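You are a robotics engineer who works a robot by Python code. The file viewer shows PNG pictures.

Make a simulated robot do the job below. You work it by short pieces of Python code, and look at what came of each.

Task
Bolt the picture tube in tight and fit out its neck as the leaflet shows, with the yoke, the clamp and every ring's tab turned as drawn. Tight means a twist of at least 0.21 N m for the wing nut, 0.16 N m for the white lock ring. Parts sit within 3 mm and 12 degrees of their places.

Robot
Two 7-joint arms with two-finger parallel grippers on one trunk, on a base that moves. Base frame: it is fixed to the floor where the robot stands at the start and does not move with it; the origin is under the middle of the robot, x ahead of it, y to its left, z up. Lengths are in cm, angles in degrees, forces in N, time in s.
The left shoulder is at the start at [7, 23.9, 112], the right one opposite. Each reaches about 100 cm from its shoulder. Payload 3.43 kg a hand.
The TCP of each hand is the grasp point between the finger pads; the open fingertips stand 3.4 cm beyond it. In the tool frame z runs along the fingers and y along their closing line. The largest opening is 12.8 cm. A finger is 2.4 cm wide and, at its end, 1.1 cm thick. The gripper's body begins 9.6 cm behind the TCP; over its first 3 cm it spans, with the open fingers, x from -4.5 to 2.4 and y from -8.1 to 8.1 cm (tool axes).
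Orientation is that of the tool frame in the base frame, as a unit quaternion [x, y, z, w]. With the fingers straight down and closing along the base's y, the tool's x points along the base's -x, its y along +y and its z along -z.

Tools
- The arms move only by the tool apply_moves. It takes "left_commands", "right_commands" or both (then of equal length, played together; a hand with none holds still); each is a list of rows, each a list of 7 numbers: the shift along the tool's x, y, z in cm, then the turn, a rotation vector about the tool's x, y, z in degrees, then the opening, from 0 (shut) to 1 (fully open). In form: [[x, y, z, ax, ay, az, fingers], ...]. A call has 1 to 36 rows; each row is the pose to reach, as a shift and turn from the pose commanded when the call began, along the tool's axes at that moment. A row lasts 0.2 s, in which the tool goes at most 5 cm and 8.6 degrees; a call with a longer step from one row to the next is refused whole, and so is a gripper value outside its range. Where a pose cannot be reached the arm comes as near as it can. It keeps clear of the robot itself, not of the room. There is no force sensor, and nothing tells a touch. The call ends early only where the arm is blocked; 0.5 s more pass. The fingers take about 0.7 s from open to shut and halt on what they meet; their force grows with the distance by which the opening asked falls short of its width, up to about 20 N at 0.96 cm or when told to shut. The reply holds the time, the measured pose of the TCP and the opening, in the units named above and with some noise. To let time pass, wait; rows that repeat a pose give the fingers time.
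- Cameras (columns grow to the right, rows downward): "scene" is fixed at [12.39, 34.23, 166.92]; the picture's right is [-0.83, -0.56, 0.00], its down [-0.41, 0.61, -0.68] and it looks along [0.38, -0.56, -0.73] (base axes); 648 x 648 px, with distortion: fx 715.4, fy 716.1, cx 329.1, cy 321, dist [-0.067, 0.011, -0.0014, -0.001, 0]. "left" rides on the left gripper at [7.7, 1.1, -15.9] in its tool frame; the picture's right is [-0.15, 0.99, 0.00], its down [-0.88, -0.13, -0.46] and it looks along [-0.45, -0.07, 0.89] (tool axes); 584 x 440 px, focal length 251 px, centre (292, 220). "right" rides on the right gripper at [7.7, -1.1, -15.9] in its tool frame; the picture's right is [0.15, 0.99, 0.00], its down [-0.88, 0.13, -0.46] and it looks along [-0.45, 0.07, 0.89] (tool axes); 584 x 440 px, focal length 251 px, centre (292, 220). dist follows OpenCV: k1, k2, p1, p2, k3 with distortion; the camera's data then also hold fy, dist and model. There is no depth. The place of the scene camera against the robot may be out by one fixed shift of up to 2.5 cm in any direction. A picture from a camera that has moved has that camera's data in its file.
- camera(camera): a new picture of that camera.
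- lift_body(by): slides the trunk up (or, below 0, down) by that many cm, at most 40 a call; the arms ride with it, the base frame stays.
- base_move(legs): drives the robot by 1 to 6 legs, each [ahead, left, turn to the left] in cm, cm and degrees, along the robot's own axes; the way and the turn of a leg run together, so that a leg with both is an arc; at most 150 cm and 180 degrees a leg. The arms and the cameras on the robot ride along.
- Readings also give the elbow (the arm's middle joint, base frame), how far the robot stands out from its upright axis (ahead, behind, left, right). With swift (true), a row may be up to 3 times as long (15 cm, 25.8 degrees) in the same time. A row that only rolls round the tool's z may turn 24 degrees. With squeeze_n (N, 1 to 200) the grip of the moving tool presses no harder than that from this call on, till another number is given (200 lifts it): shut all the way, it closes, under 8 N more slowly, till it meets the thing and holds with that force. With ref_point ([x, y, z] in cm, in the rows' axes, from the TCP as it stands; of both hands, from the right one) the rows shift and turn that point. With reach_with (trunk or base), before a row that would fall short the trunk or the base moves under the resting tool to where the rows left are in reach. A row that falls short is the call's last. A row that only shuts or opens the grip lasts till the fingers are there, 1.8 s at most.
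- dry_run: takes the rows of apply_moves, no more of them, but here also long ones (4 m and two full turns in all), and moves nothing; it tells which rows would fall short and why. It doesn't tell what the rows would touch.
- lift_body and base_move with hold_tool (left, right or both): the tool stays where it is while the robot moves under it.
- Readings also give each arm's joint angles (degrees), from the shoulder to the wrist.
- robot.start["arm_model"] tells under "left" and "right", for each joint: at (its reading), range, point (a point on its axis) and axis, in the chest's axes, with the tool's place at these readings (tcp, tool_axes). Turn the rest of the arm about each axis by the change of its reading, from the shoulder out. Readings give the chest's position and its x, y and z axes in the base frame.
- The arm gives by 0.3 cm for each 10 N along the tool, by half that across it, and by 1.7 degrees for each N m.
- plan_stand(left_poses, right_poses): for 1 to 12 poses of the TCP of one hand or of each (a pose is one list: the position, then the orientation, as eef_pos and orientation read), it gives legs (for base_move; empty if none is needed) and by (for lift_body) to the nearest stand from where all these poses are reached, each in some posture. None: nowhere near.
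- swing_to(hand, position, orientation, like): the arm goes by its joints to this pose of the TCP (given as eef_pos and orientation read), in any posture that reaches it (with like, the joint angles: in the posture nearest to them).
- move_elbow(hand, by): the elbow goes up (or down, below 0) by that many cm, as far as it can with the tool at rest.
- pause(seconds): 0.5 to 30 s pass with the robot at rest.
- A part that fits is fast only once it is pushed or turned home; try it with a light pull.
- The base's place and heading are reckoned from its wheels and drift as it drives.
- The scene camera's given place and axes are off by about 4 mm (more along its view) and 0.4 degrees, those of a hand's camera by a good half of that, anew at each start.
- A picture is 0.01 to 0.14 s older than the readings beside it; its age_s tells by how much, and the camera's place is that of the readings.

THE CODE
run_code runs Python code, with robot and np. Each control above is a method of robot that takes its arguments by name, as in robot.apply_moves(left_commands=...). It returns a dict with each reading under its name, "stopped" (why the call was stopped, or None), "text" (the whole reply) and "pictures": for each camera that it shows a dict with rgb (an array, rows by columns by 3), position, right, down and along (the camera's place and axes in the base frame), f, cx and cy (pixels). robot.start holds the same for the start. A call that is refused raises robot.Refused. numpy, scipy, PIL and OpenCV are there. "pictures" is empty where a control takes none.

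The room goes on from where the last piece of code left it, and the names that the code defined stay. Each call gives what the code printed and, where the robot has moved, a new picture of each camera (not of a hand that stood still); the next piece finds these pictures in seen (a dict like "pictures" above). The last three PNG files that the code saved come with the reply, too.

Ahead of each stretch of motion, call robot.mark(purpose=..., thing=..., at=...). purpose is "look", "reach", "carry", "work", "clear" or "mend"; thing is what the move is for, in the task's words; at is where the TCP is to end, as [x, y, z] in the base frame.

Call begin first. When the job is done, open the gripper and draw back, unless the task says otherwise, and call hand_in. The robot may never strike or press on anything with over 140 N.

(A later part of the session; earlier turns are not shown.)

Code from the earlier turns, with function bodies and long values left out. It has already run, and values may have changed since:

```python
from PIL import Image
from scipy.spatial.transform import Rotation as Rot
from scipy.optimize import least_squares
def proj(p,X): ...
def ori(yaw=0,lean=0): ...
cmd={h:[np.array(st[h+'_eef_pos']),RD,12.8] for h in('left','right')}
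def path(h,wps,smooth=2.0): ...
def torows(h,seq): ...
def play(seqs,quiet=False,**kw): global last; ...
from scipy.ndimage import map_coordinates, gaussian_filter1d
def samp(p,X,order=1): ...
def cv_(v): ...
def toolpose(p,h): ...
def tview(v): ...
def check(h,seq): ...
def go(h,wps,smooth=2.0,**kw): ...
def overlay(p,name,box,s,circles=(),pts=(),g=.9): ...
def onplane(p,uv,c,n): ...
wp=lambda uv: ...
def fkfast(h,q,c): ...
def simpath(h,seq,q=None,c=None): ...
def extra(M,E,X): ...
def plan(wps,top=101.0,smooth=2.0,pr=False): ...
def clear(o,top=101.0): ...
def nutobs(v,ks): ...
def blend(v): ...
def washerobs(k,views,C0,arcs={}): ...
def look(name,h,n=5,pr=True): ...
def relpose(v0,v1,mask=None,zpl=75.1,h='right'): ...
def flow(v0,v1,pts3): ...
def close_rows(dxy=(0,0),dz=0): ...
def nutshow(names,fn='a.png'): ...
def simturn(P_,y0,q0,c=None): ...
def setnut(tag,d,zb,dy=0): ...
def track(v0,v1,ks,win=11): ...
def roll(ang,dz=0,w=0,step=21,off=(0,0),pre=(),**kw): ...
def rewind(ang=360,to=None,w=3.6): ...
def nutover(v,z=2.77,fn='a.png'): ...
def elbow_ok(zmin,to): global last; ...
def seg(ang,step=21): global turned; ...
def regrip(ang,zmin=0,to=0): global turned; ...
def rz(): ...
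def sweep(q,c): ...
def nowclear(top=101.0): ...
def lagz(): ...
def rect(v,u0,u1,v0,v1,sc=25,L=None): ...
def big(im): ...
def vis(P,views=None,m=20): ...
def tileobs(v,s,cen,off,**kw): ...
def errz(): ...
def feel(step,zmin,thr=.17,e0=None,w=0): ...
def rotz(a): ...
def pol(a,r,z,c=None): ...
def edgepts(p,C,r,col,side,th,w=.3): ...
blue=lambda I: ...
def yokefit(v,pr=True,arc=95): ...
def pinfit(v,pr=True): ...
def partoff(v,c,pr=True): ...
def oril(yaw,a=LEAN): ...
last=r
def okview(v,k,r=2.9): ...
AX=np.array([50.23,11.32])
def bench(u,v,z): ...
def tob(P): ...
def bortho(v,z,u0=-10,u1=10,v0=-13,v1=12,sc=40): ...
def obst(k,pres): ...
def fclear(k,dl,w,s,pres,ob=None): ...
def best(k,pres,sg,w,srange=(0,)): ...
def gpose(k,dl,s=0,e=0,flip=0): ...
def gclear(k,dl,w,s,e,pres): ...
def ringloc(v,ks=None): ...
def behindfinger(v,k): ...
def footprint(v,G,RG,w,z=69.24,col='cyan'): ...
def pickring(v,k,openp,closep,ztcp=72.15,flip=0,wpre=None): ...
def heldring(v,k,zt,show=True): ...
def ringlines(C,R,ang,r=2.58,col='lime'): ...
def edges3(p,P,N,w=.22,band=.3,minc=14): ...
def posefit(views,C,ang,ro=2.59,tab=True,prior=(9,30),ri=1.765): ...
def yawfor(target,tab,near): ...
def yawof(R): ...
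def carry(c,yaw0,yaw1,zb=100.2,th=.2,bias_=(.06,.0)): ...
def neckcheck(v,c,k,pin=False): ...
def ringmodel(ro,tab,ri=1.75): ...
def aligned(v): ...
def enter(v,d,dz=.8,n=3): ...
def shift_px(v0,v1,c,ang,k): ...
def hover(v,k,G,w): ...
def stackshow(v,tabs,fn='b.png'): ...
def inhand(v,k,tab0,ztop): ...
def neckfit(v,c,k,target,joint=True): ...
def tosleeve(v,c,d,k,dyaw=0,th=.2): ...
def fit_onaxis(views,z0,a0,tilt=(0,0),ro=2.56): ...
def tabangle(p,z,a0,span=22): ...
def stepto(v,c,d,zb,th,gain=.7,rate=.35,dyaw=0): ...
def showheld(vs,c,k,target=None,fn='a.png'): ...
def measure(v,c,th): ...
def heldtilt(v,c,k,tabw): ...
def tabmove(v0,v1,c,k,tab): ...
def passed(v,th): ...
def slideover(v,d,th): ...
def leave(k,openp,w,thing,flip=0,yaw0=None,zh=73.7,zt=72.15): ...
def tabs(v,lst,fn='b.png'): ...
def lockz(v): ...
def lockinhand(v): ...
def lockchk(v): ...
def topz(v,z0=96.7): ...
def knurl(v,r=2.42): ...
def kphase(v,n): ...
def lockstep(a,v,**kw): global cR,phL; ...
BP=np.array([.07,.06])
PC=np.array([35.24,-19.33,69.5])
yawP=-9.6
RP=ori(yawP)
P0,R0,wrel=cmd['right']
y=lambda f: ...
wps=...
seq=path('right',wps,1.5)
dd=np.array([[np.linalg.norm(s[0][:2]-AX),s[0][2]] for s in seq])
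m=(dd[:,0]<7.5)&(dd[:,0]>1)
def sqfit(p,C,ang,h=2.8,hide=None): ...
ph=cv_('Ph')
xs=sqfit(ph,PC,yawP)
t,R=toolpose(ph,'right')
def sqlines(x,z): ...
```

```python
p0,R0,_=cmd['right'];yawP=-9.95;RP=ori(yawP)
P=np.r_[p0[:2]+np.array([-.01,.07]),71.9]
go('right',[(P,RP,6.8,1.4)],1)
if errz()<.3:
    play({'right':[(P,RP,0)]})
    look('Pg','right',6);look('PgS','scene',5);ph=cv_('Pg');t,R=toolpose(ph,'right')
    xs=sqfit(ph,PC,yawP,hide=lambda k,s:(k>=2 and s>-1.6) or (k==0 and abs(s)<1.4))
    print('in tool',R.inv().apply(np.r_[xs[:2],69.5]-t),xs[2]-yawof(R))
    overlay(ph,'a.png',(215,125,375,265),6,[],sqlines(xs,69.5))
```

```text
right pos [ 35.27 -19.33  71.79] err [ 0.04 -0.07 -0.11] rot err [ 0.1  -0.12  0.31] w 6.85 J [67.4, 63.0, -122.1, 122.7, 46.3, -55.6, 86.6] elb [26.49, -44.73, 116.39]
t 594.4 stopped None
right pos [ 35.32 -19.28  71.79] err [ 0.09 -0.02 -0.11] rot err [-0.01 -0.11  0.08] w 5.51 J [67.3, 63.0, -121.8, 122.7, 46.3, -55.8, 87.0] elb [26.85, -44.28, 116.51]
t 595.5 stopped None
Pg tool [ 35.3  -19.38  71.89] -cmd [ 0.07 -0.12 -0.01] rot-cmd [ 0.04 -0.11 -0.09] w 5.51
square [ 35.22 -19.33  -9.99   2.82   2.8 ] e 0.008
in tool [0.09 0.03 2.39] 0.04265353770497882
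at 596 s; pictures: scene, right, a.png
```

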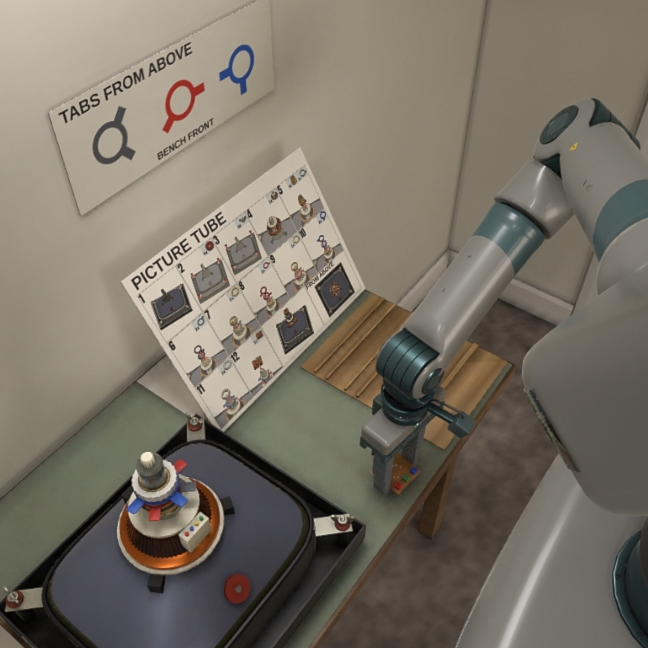

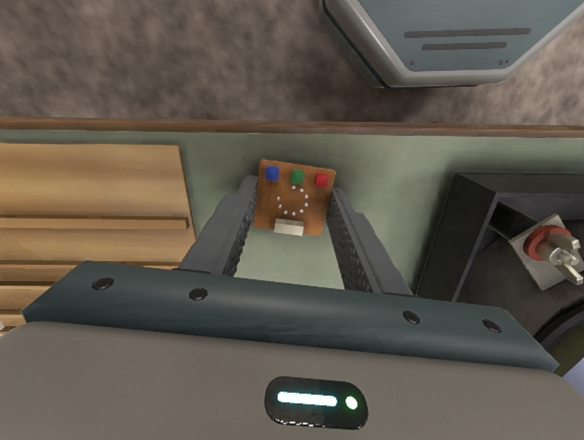

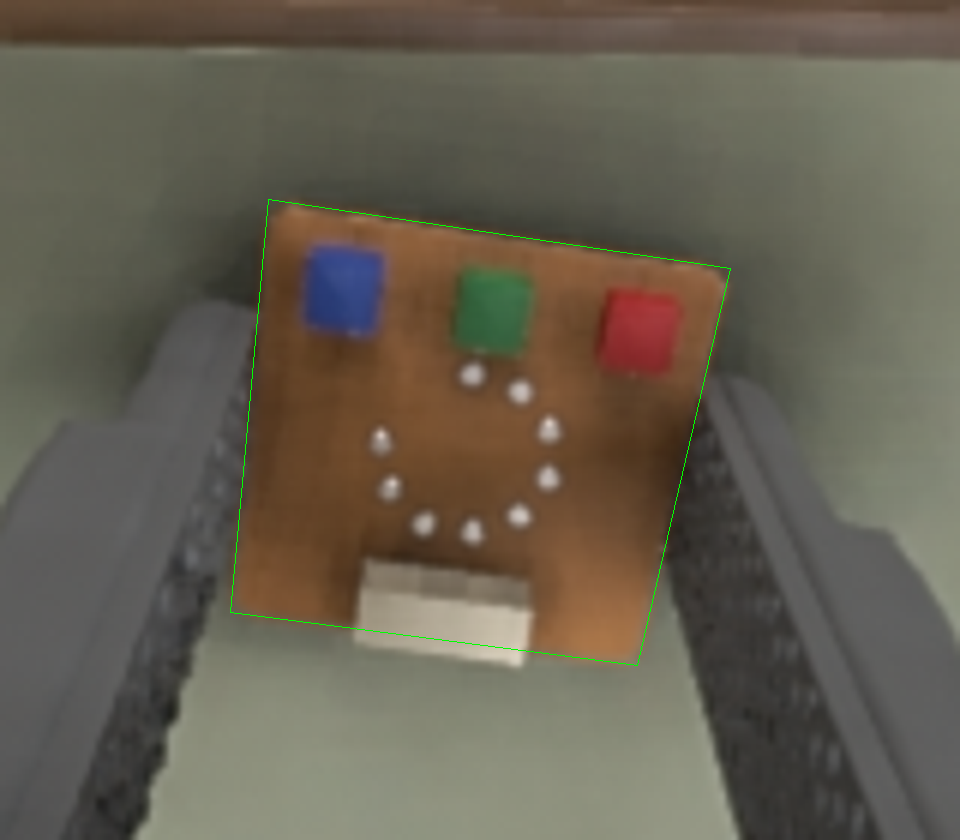

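```python
def dotsfit(v,z=2.36,frame='tool',C0=None,a0=None):
    tv=tview(v) if frame=='tool' else aligned(v)
    out=[]
    for k in range(9):
        a=np.radians(-90+34.38*k)   # board frame
        q=np.array([-1.1*np.cos(a),1.1*np.sin(a),0])
        c=(np.array([.07,.03,z]) if C0 is None else C0)+q
        for it in range(3):
            g=np.linspace(-.27,.27,28);G_=c+np.stack(np.meshgrid(g,g,indexing='ij')+(0*np.add.outer(g,g),),-1) if isinstance(np.meshgrid(g,g),tuple) else None
            I=samp(tv,G_,3)[...,2];w=np.maximum(I-(np.median(I)+.35*(I.max()-np.median(I))),0);c=(G_*w[...,None]).sum((0,1))/w.sum()
        out.append(c-q)
    out=np.array(out);return out.mean(0),out.std(0)
print(dotsfit('Pg'))
cR=np.array([.07,.03,2.39]);RN=ori(-2.4);xy=AX+BP-RN.apply(cR)[:2]+np.array([.06,.0])
P0=cmd['right'][0].copy();y=lambda f:ori(yawP+(-2.4-yawP)*f)
wps=[(P0+[0,0,4],None,0,2.5),([41,-17.5,90],y(.3),0,4.5),([48,-3,105.8],y(.75),0,4.5),([xy[0],xy[1],107.2],RN,0,4.2),([xy[0],xy[1],101.6+3.89+.06],RN,0,1.6)]
seq=path('right',wps,1.5);dd=np.array([[np.linalg.norm(s[0][:2]-AX),s[0][2]] for s in seq]);m=(dd[:,0]<7.5)&(dd[:,0]>1)
print('lowest pass',dd[m,1].min()-3.9);plan(wps,smooth=1.5);check('right',seq)
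if dd[m,1].min()-3.9>101.8:
    robot.mark(purpose='carry',thing='neck board',at=[xy[0],xy[1],103.6])
    play({'right':seq})
    look('Pn','right',6);look('PnS','scene',6)
    print(dotsfit('Pn'));d=partoff('Pn',cR)+BP;print(d)
    ph=aligned('Pn');t,R=toolpose(ph,'right');C=t+R.apply(cR);L=sqlines(np.r_[C[:2],yawof(R),2.8,2.8],C[2])
    T=Image.new('RGB',(1400,700));T.paste(overlay(cv_('PnS'),None,(96,402,196,502),7,[],L,g=.8),(0,0));T.paste(overlay(ph,None,(222,115,362,255),5,[],L,g=.8),(700,0));T.save('a.png')
```

```text
(array([0.05, 0.03, 2.36]), array([0.03, 0.  , 0.  ]))
lowest pass 102.87842596193151
rows 17 min clearance upper/fore/hand [31.6 22.2  1.3] Jmin [  68.   24. -122.  115.   48.  -82.   77.] Jmax [ 103.   67. -100.  133.   99.  -56.   92.] end [ 102.   24. -100.  115.   98.  -80.   92.] [ 47. -22. 134.]
right pos [ 50.08  11.37 105.58] err [-0.35  0.02  0.03] rot err [-0.12 -0.11 -0.12] w 5.51 J [101.8, 23.8, -99.9, 115.9, 97.3, -80.9, 93.1] elb [46.79, -22.33, 134.31]
t 600.1 stopped None
Pn tool [ 50.15  11.22 105.56] -cmd [-0.28 -0.12  0.01] rot-cmd [-0.19 -0.22  0.01] w 5.51
(array([0.02, 0.04, 2.36]), array([0.01, 0.01, 0.  ]))
Pn disc [-0.14 -0.08] r 4.12 e 0.006 n 36
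Pn rim [-0.1  -0.09] r 6.43 e 0.010 n 44
Pn need shift [ 0.02 -0.01] part z 103.17
[0.09 0.05]
at 600 s; pictures: scene, right, a.png
```

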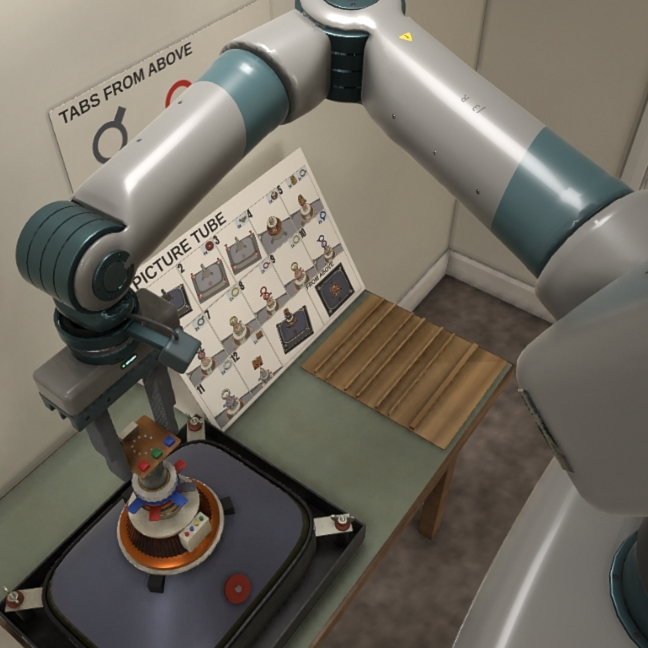

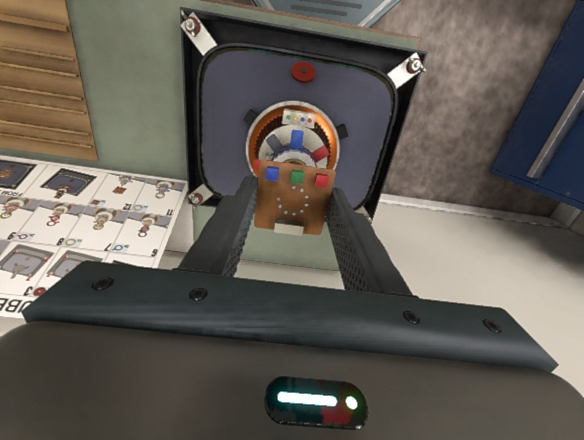

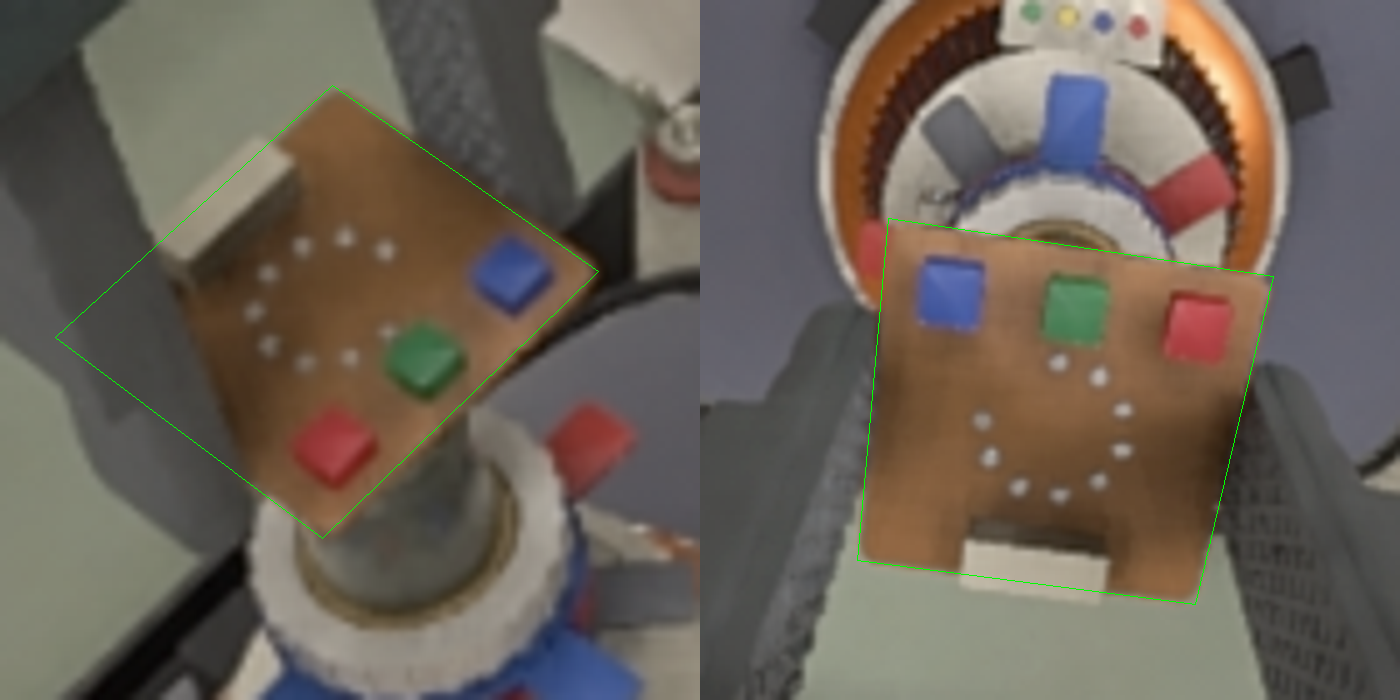

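```python
cR=np.array([.06,.035,2.39])
d=stepto('Pa',cR,d,101.15,1.5,gain=.3,rate=.3)+BP;print(d,dotsfit('Pa')[0])
d=stepto('Pb',cR,d,100.7,1.5,gain=.55,rate=.18)+BP;print(d,dotsfit('Pb')[0])
```

```text
right pos [ 50.14  11.32 105.22] err [-0.31 -0.04  0.12] rot err [-0.12 -0.11 -0.12] w 5.51 J [101.5, 23.8, -100.1, 115.8, 96.9, -80.7, 93.1] elb [46.99, -22.08, 134.28]
t 600.9 stopped None
Pa need [-0.08 -0.03] underside z 101.28 errz 0.12 w 5.51
[-0.01  0.03] [0.02 0.04 2.36]
right pos [ 50.35  11.47 104.66] err [-0.1   0.09  0.01] rot err [-0.23  0.   -0.01] w 5.51 J [100.9, 23.6, -100.4, 115.5, 96.3, -80.5, 93.0] elb [47.13, -21.87, 133.92]
t 602.0 stopped None
Pb need [-0.15 -0.07] underside z 100.76 errz 0.01 w 5.51
[-0.08 -0.01] [0.02 0.04 2.36]
at 602 s; pictures: scene, right
```

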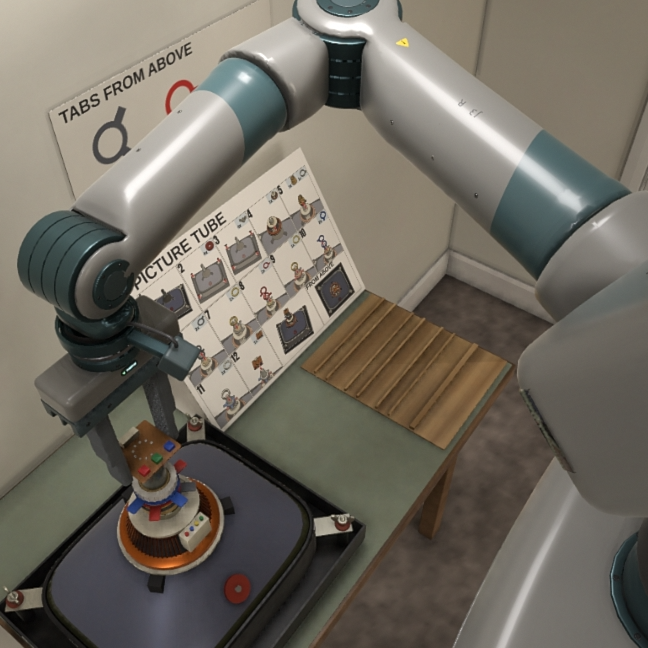

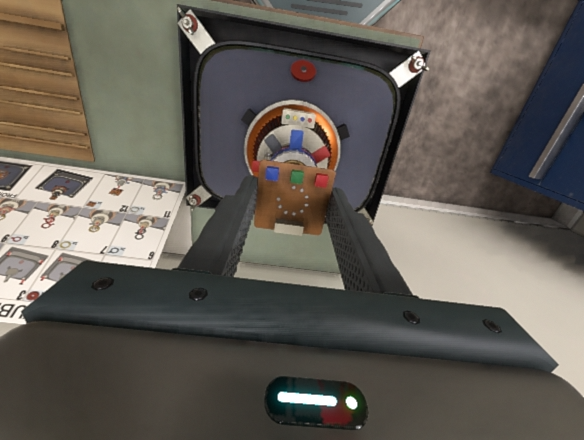

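```python
d=stepto('Pc',cR,d,100.25,1.5,gain=.6,rate=.2)+BP;print(d,dotsfit('Pc')[0])
if errz()<.15:
    d=stepto('Pd',cR,d,99.85,1.5,gain=.4,rate=.2)+BP;print(d,dotsfit('Pd')[0])
```

```text
right pos [ 50.27  11.43 104.12] err [-0.13  0.06 -0.08] rot err [-0.23 -0.11 -0.12] w 5.51 J [100.6, 23.5, -100.6, 115.6, 95.8, -80.3, 93.2] elb [47.24, -21.89, 133.4]
t 602.9 stopped None
Pc need [-0.14 -0.12] underside z 100.32 errz -0.08 w 5.51
[-0.07 -0.06] [0.02 0.04 2.36]
right pos [ 50.31  11.4  103.87] err [-0.06  0.05  0.07] rot err [-0.12 -0.11 -0.01] w 5.51 J [100.2, 23.6, -100.8, 115.7, 95.3, -80.1, 93.2] elb [47.16, -21.86, 133.11]
t 603.7 stopped None
Pd need [-0.12 -0.09] underside z 99.95 errz 0.07 w 5.51
[-0.05 -0.03] [0.02 0.04 2.36]
at 604 s; pictures: scene, right
```

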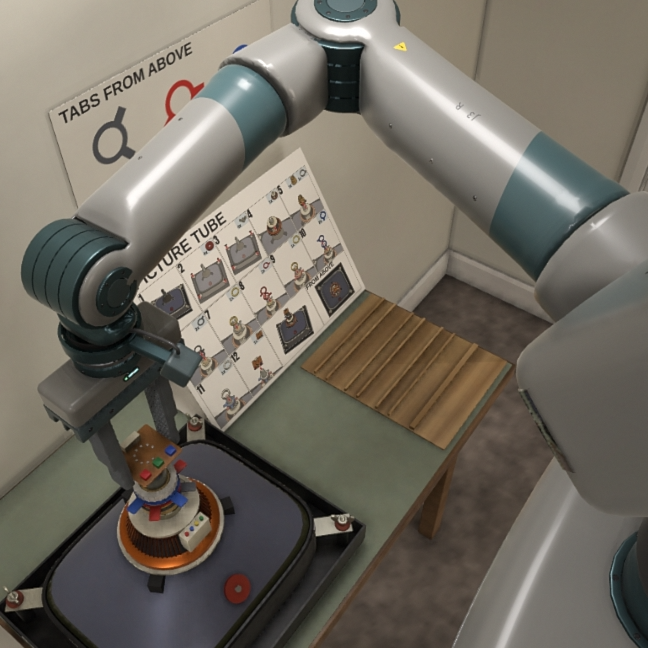

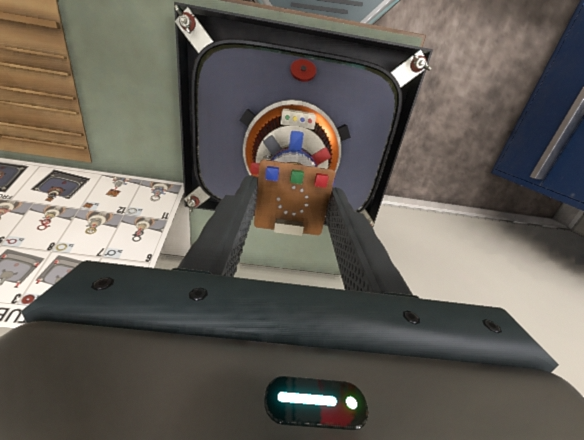

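```python
robot.mark(purpose='work',thing='neck board',at=list(cmd['right'][0]-[0,0,.5]))
def pcbz(v):
    look(v,'right',5,pr=False);look(v+'S','scene',5)
    t,R=toolpose(cv_(v),'right');c=dotsfit(v)[0];sl=(.02-c[0])/.42
    ph=aligned(v);ps=cv_(v+'S')
    # height from the scene camera: dots assumed on the axis
    zs=np.linspace(100.6,102.2,81);a=np.radians(-2.4-90+34.38*np.arange(9));Pd=np.c_[AX[0]+BP[0]+1.1*np.cos(a),AX[1]+BP[1]+1.1*np.sin(a),0*a]
    I=samp(ps,Pd[None]+zs[:,None,None]*np.array([0,0,1.]),3)[...,2].mean(1)
    print(v,'cmd z %.2f tcp z %.2f load %.2f slid %.2f board top %.2f scene %.2f'%(cmd['right'][0][2],t[2],t[2]-cmd['right'][0][2],sl,t[2]-2.39+sl,zs[np.argmax(gaussian_filter1d(I,3))]),'w',last['right_width'])
    return t[2]-cmd['right'][0][2],sl
pcbz('Pd2')
for i in range(3):
    p,R,_=cmd['right'];play({'right':[(p+[-.01,-.01,-.2],R,0)]},quiet=True)
    e,sl=pcbz('Pe%d'%i)
    if e>.45 or sl>.15: break
```

```text
Pd2 cmd z 103.80 tcp z 103.84 load 0.04 slid 0.00 board top 101.45 scene 101.56 w 5.51
Pe0 cmd z 103.60 tcp z 103.67 load 0.07 slid 0.02 board top 101.30 scene 101.44 w 5.51
Pe1 cmd z 103.40 tcp z 103.66 load 0.26 slid 0.02 board top 101.29 scene 101.44 w 5.49
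Pe2 cmd z 103.20 tcp z 103.67 load 0.47 slid 0.02 board top 101.29 scene 101.44 w 5.49
at 605 s; pictures: scene
```

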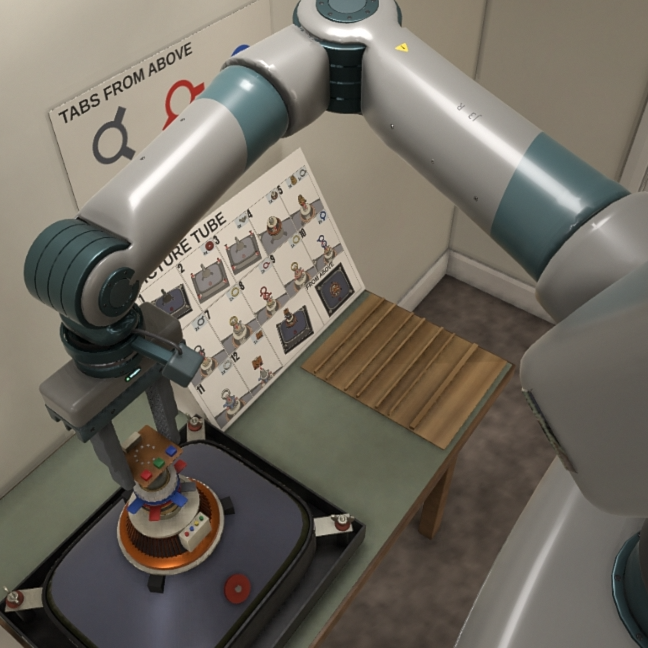

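```python
p,R,_=cmd['right'];play({'right':[(p+[0,0,-.22],R,0)]},quiet=True)
e,sl=pcbz('Pf')
t,_R=toolpose(cv_('Pf'),'right');zhome=t[2]
p,R,_=cmd['right']
play({'right':[(np.r_[p[:2],zhome-.1],R,0),(np.r_[p[:2],zhome+.17],R,0)]},quiet=True)
e,sl=pcbz('Pp')
```

```text
Pf cmd z 102.98 tcp z 103.67 load 0.69 slid 0.01 board top 101.28 scene 101.44 w 5.49
Pp cmd z 103.84 tcp z 103.66 load -0.17 slid 0.02 board top 101.29 scene 101.44 w 5.49
at 606 s; pictures: scene
```

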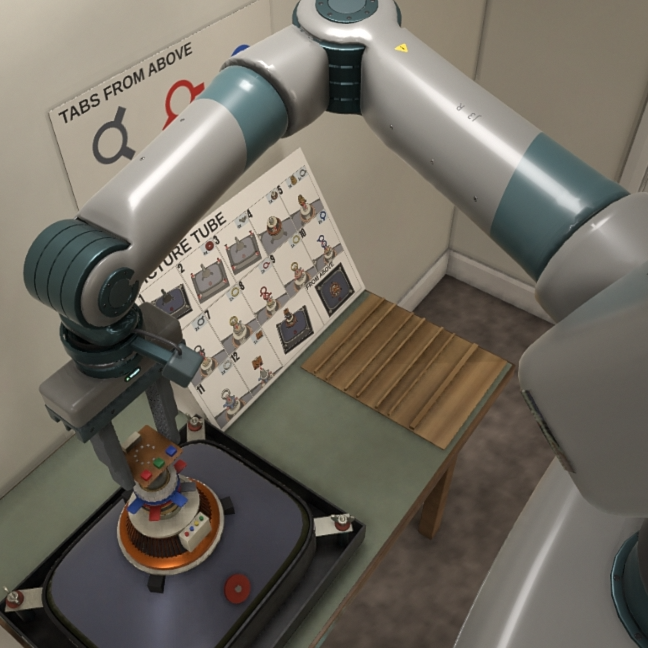

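```python
p,R,_=cmd['right'];q=np.r_[p[:2],zhome]
dest=[48,-14,112]
robot.mark(purpose='clear',thing='neck board',at=dest)
play({'right':[(q,R,0),(q,R,7.6)]})
if last['right_width']>7:
    wps=[(q+[0,0,2],R,7.6,2.5),([q[0],q[1],110.5],R,8.5,3.6),(dest,R,9.5,4.2)]
    seq=path('right',wps,1.5);dd=np.array([[np.linalg.norm(s[0][:2]-AX),s[0][2]] for s in seq]);m=(dd[:,0]<9)&(dd[:,0]>.6)
    print('lowest pass',dd[m,1].min()-3.4);plan(wps,smooth=1.5);check('right',seq)
    if dd[m,1].min()-3.4>103.5:
        play({'right':seq})
        look('Z','right',8);look('ZS','scene',12)
        ps=cv_('ZS');xs=sqfit(ps,np.r_[AX+BP,101.35],-2.4)
        tabs('ZS',[(-138,94.2),(130,94.8),(-89,94.6),(181,95.45),(94,95.65)])
        overlay(ps,'a.png',(0,395,380,648),4,[],[],g=.85)
```

```text
right pos [ 50.19  11.33 103.54] err [-0.15  0.01 -0.13] rot err [-0.   -0.11 -0.01] w 7.59 J [99.9, 23.8, -100.7, 116.0, 94.9, -79.9, 93.6] elb [47.26, -21.72, 132.92]
t 607.2 stopped None
lowest pass 106.43524250048387
rows 10 min clearance upper/fore/hand [30.7 21.1  1.5] Jmin [ 100.   24. -100.  115.   96.  -91.   66.] Jmax [109.  60. -97. 125. 103. -80.  92.] end [109.  60. -98. 124. 102. -91.  66.] [ 30. -43. 134.]
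right pos [ 47.75 -13.58 111.78] err [-0.25  0.42 -0.22] rot err [-0.12 -0.23 -0.01] w 9.4 J [109.5, 59.3, -98.4, 125.3, 102.6, -91.1, 67.9] elb [30.41, -43.21, 134.12]
t 610.7 stopped None
Z tool [ 47.86 -13.72 111.83] -cmd [-0.14  0.28 -0.17] rot-cmd [-0.14 -0.36 -0.07] w 9.4
square [50.22 11.33 -2.35  2.82  2.81] e 0.015
-138 [-138.2 -138.  -138.2]
130 [130.2 130.2 130.5]
-89 [-89.2 -89.2 -89.5]
181 [181.5 181.8 181.8]
94 [94.8 94.8 95.2]
at 611 s; pictures: scene, right, b.png, a.png
```

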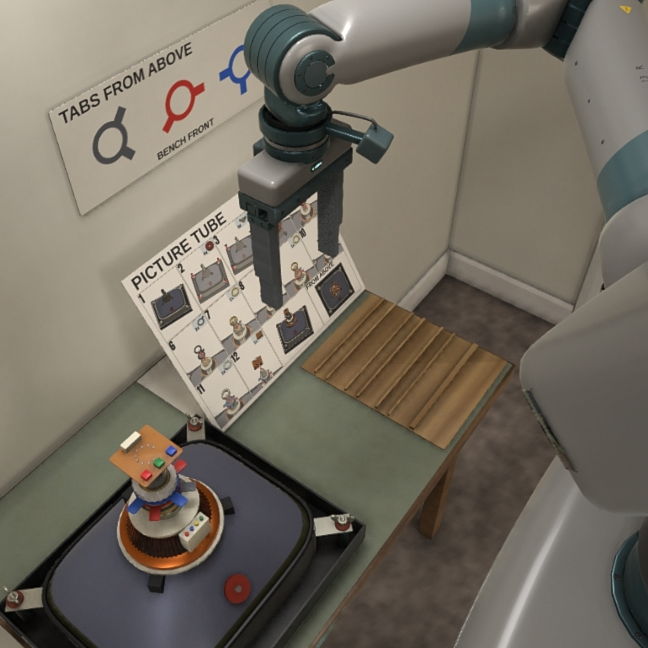

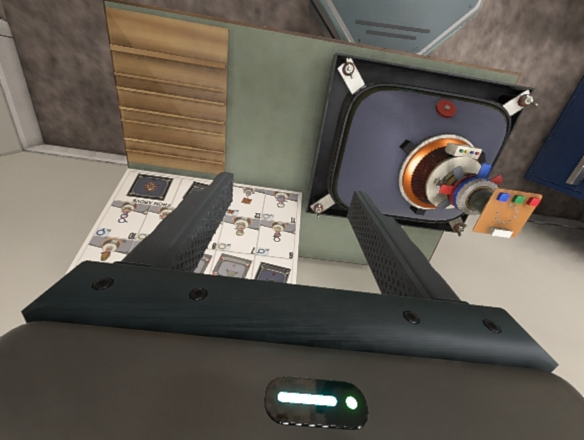

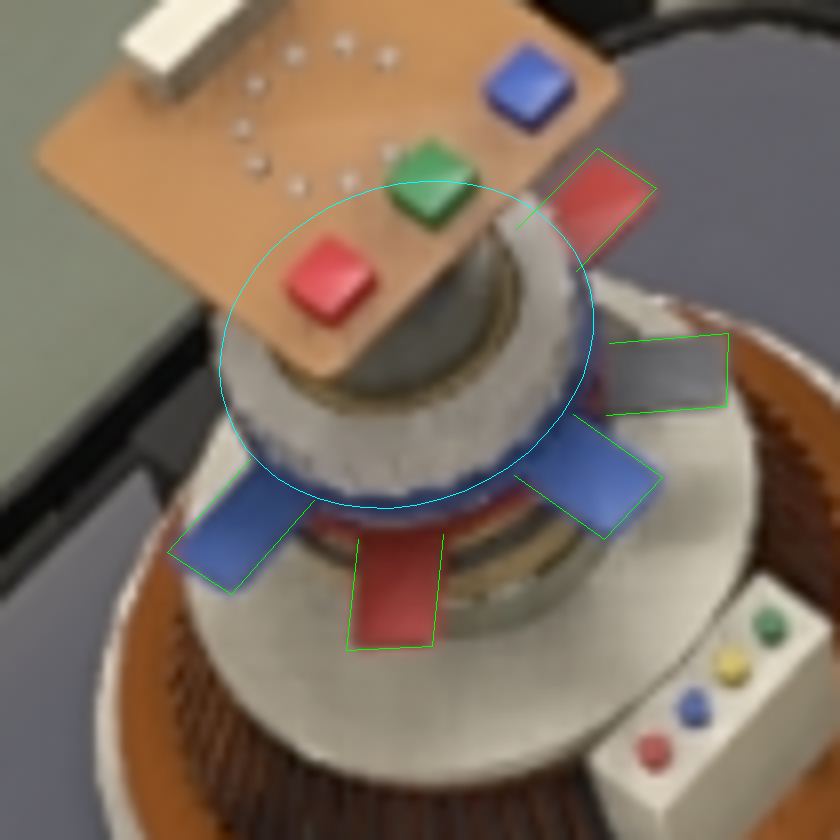

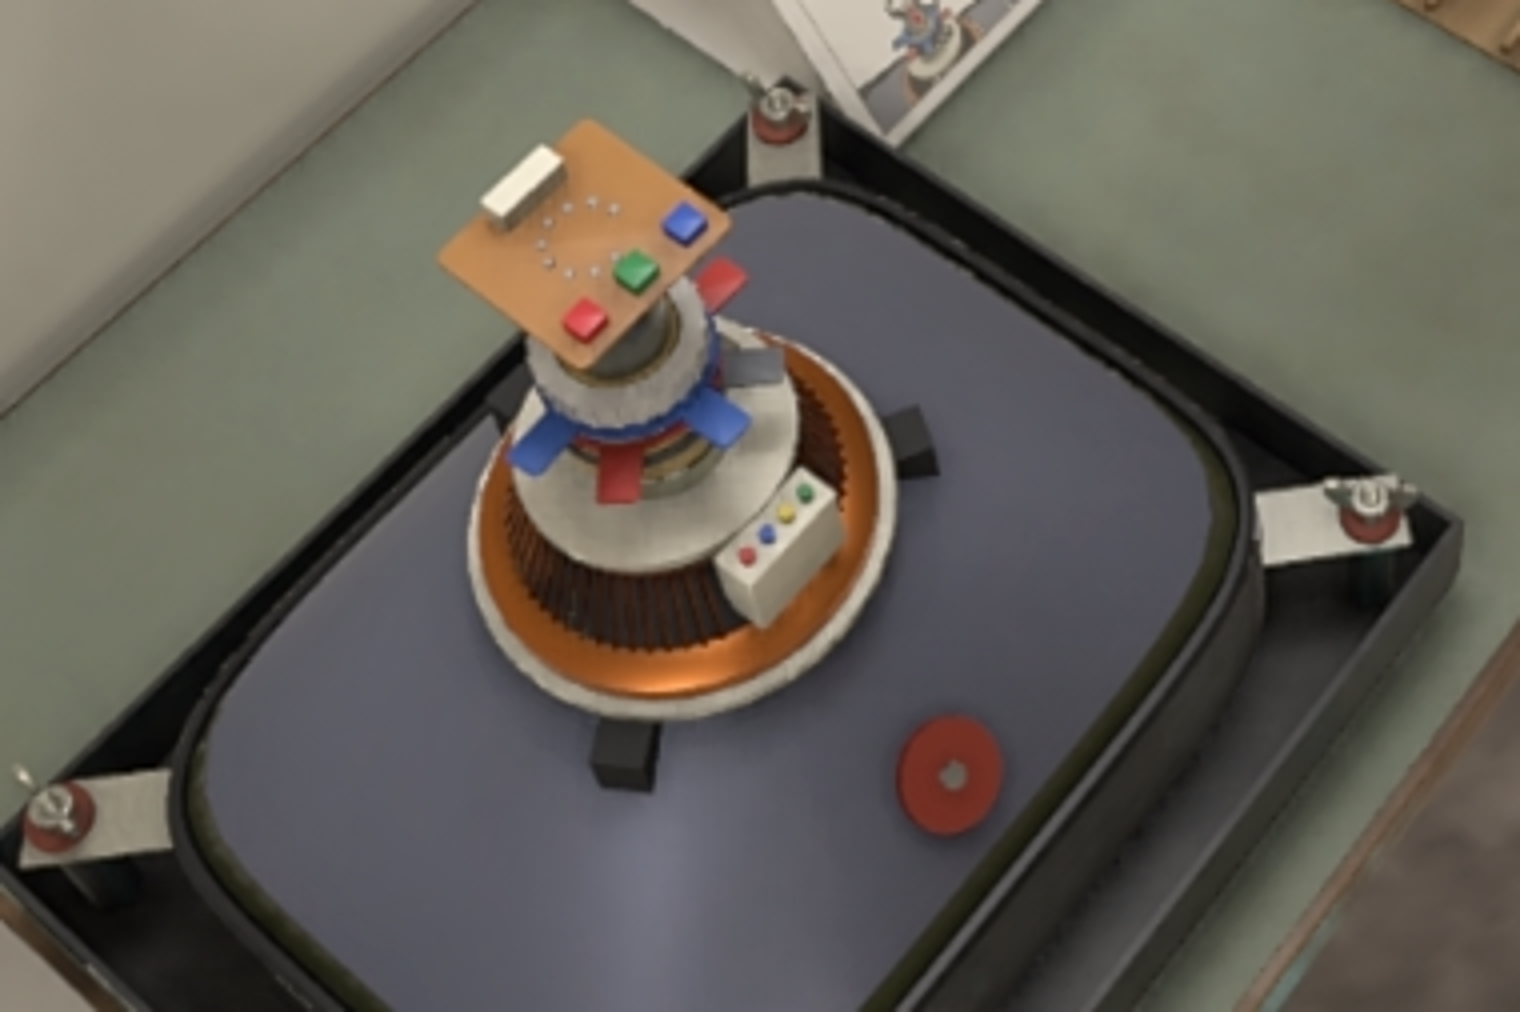

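```python
ph=aligned('Lq');print('grey',tabangle(ph,94.0,-40),tabangle(aligned('Lm2'),94.0,-40),tabangle(ph,94.2,-138))
look('ZL','left',8,pr=False)
T=Image.new('RGB',(1800,900))
T.paste(overlay(cv_('Z'),None,(395,125,555,255),6,[],[],g=.85),(0,0))
pl=cv_('ZL');u=proj(pl,np.r_[AX,96]);print(u)
if 0<u[0]<584 and 0<u[1]<440: T.paste(overlay(pl,None,(u[0]-60,u[1]-60,u[0]+60,u[1]+60),7,[],[],g=.85),(960,0))
T.save('a.png')
print(last['right_width'],last['left_width'])
```

```text
grey [-40.8 -41.  -44.2] [-40.8 -40.5 -40.8] [-134.2 -134.5 -134.5]
[ 17.34 194.48]
9.4 12.8
at 611 s; pictures: a.png
```

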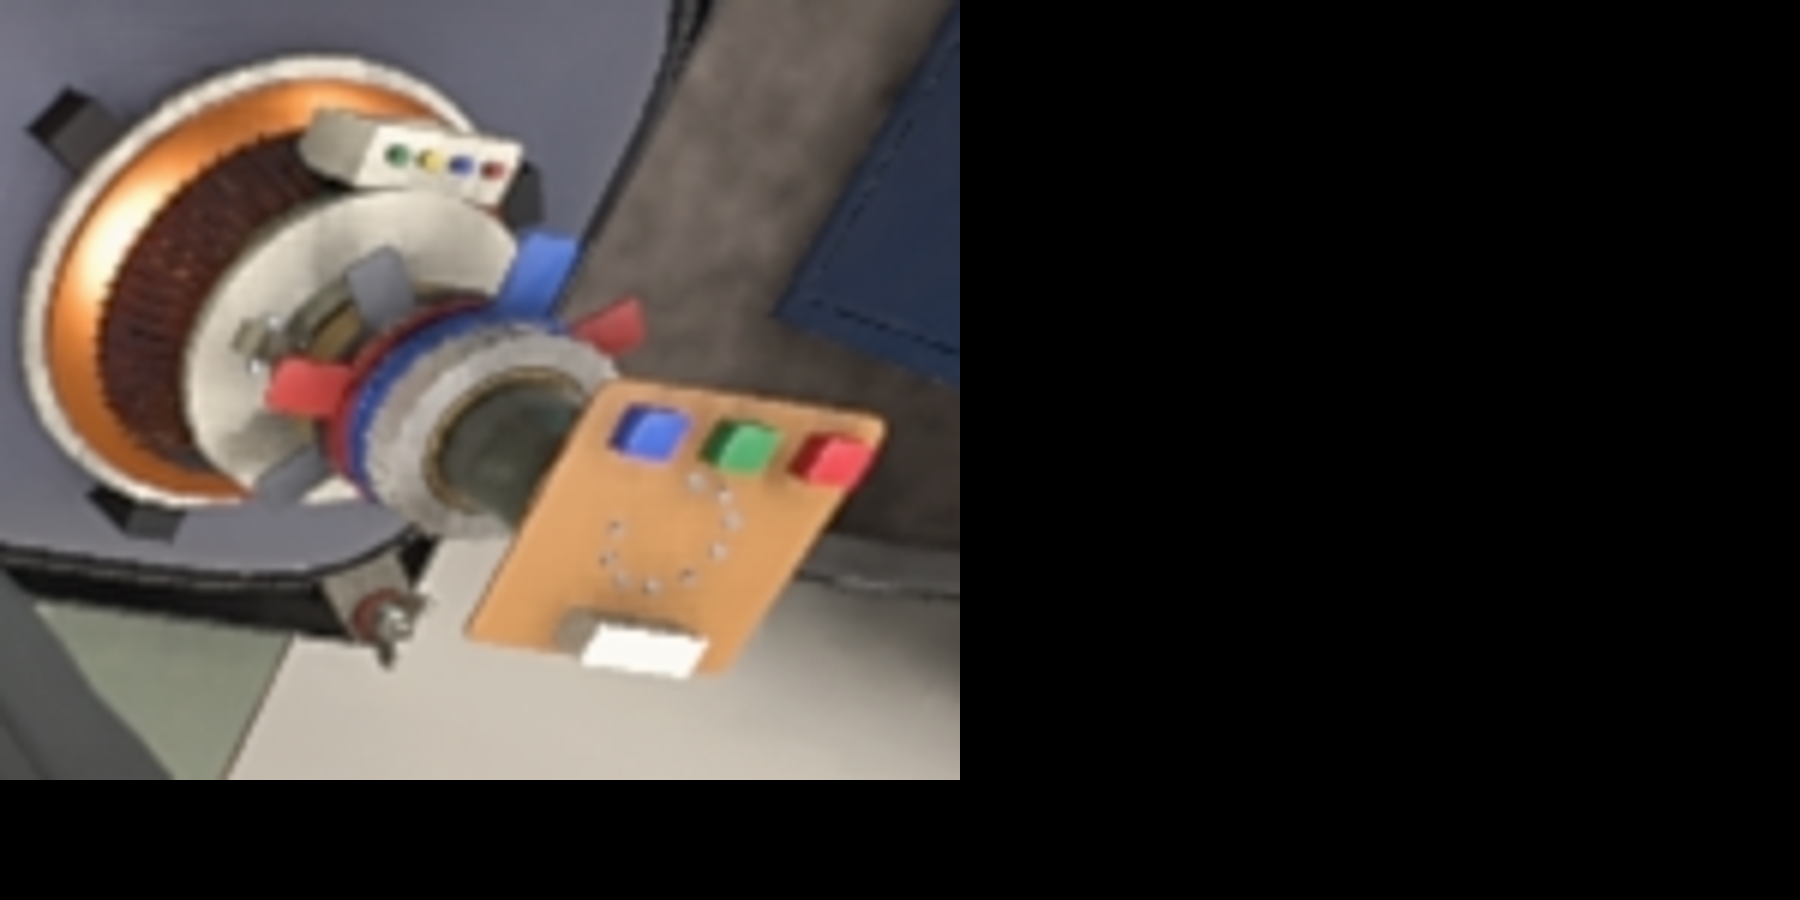

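Request:
hand_in()

```text
Handed in.
```

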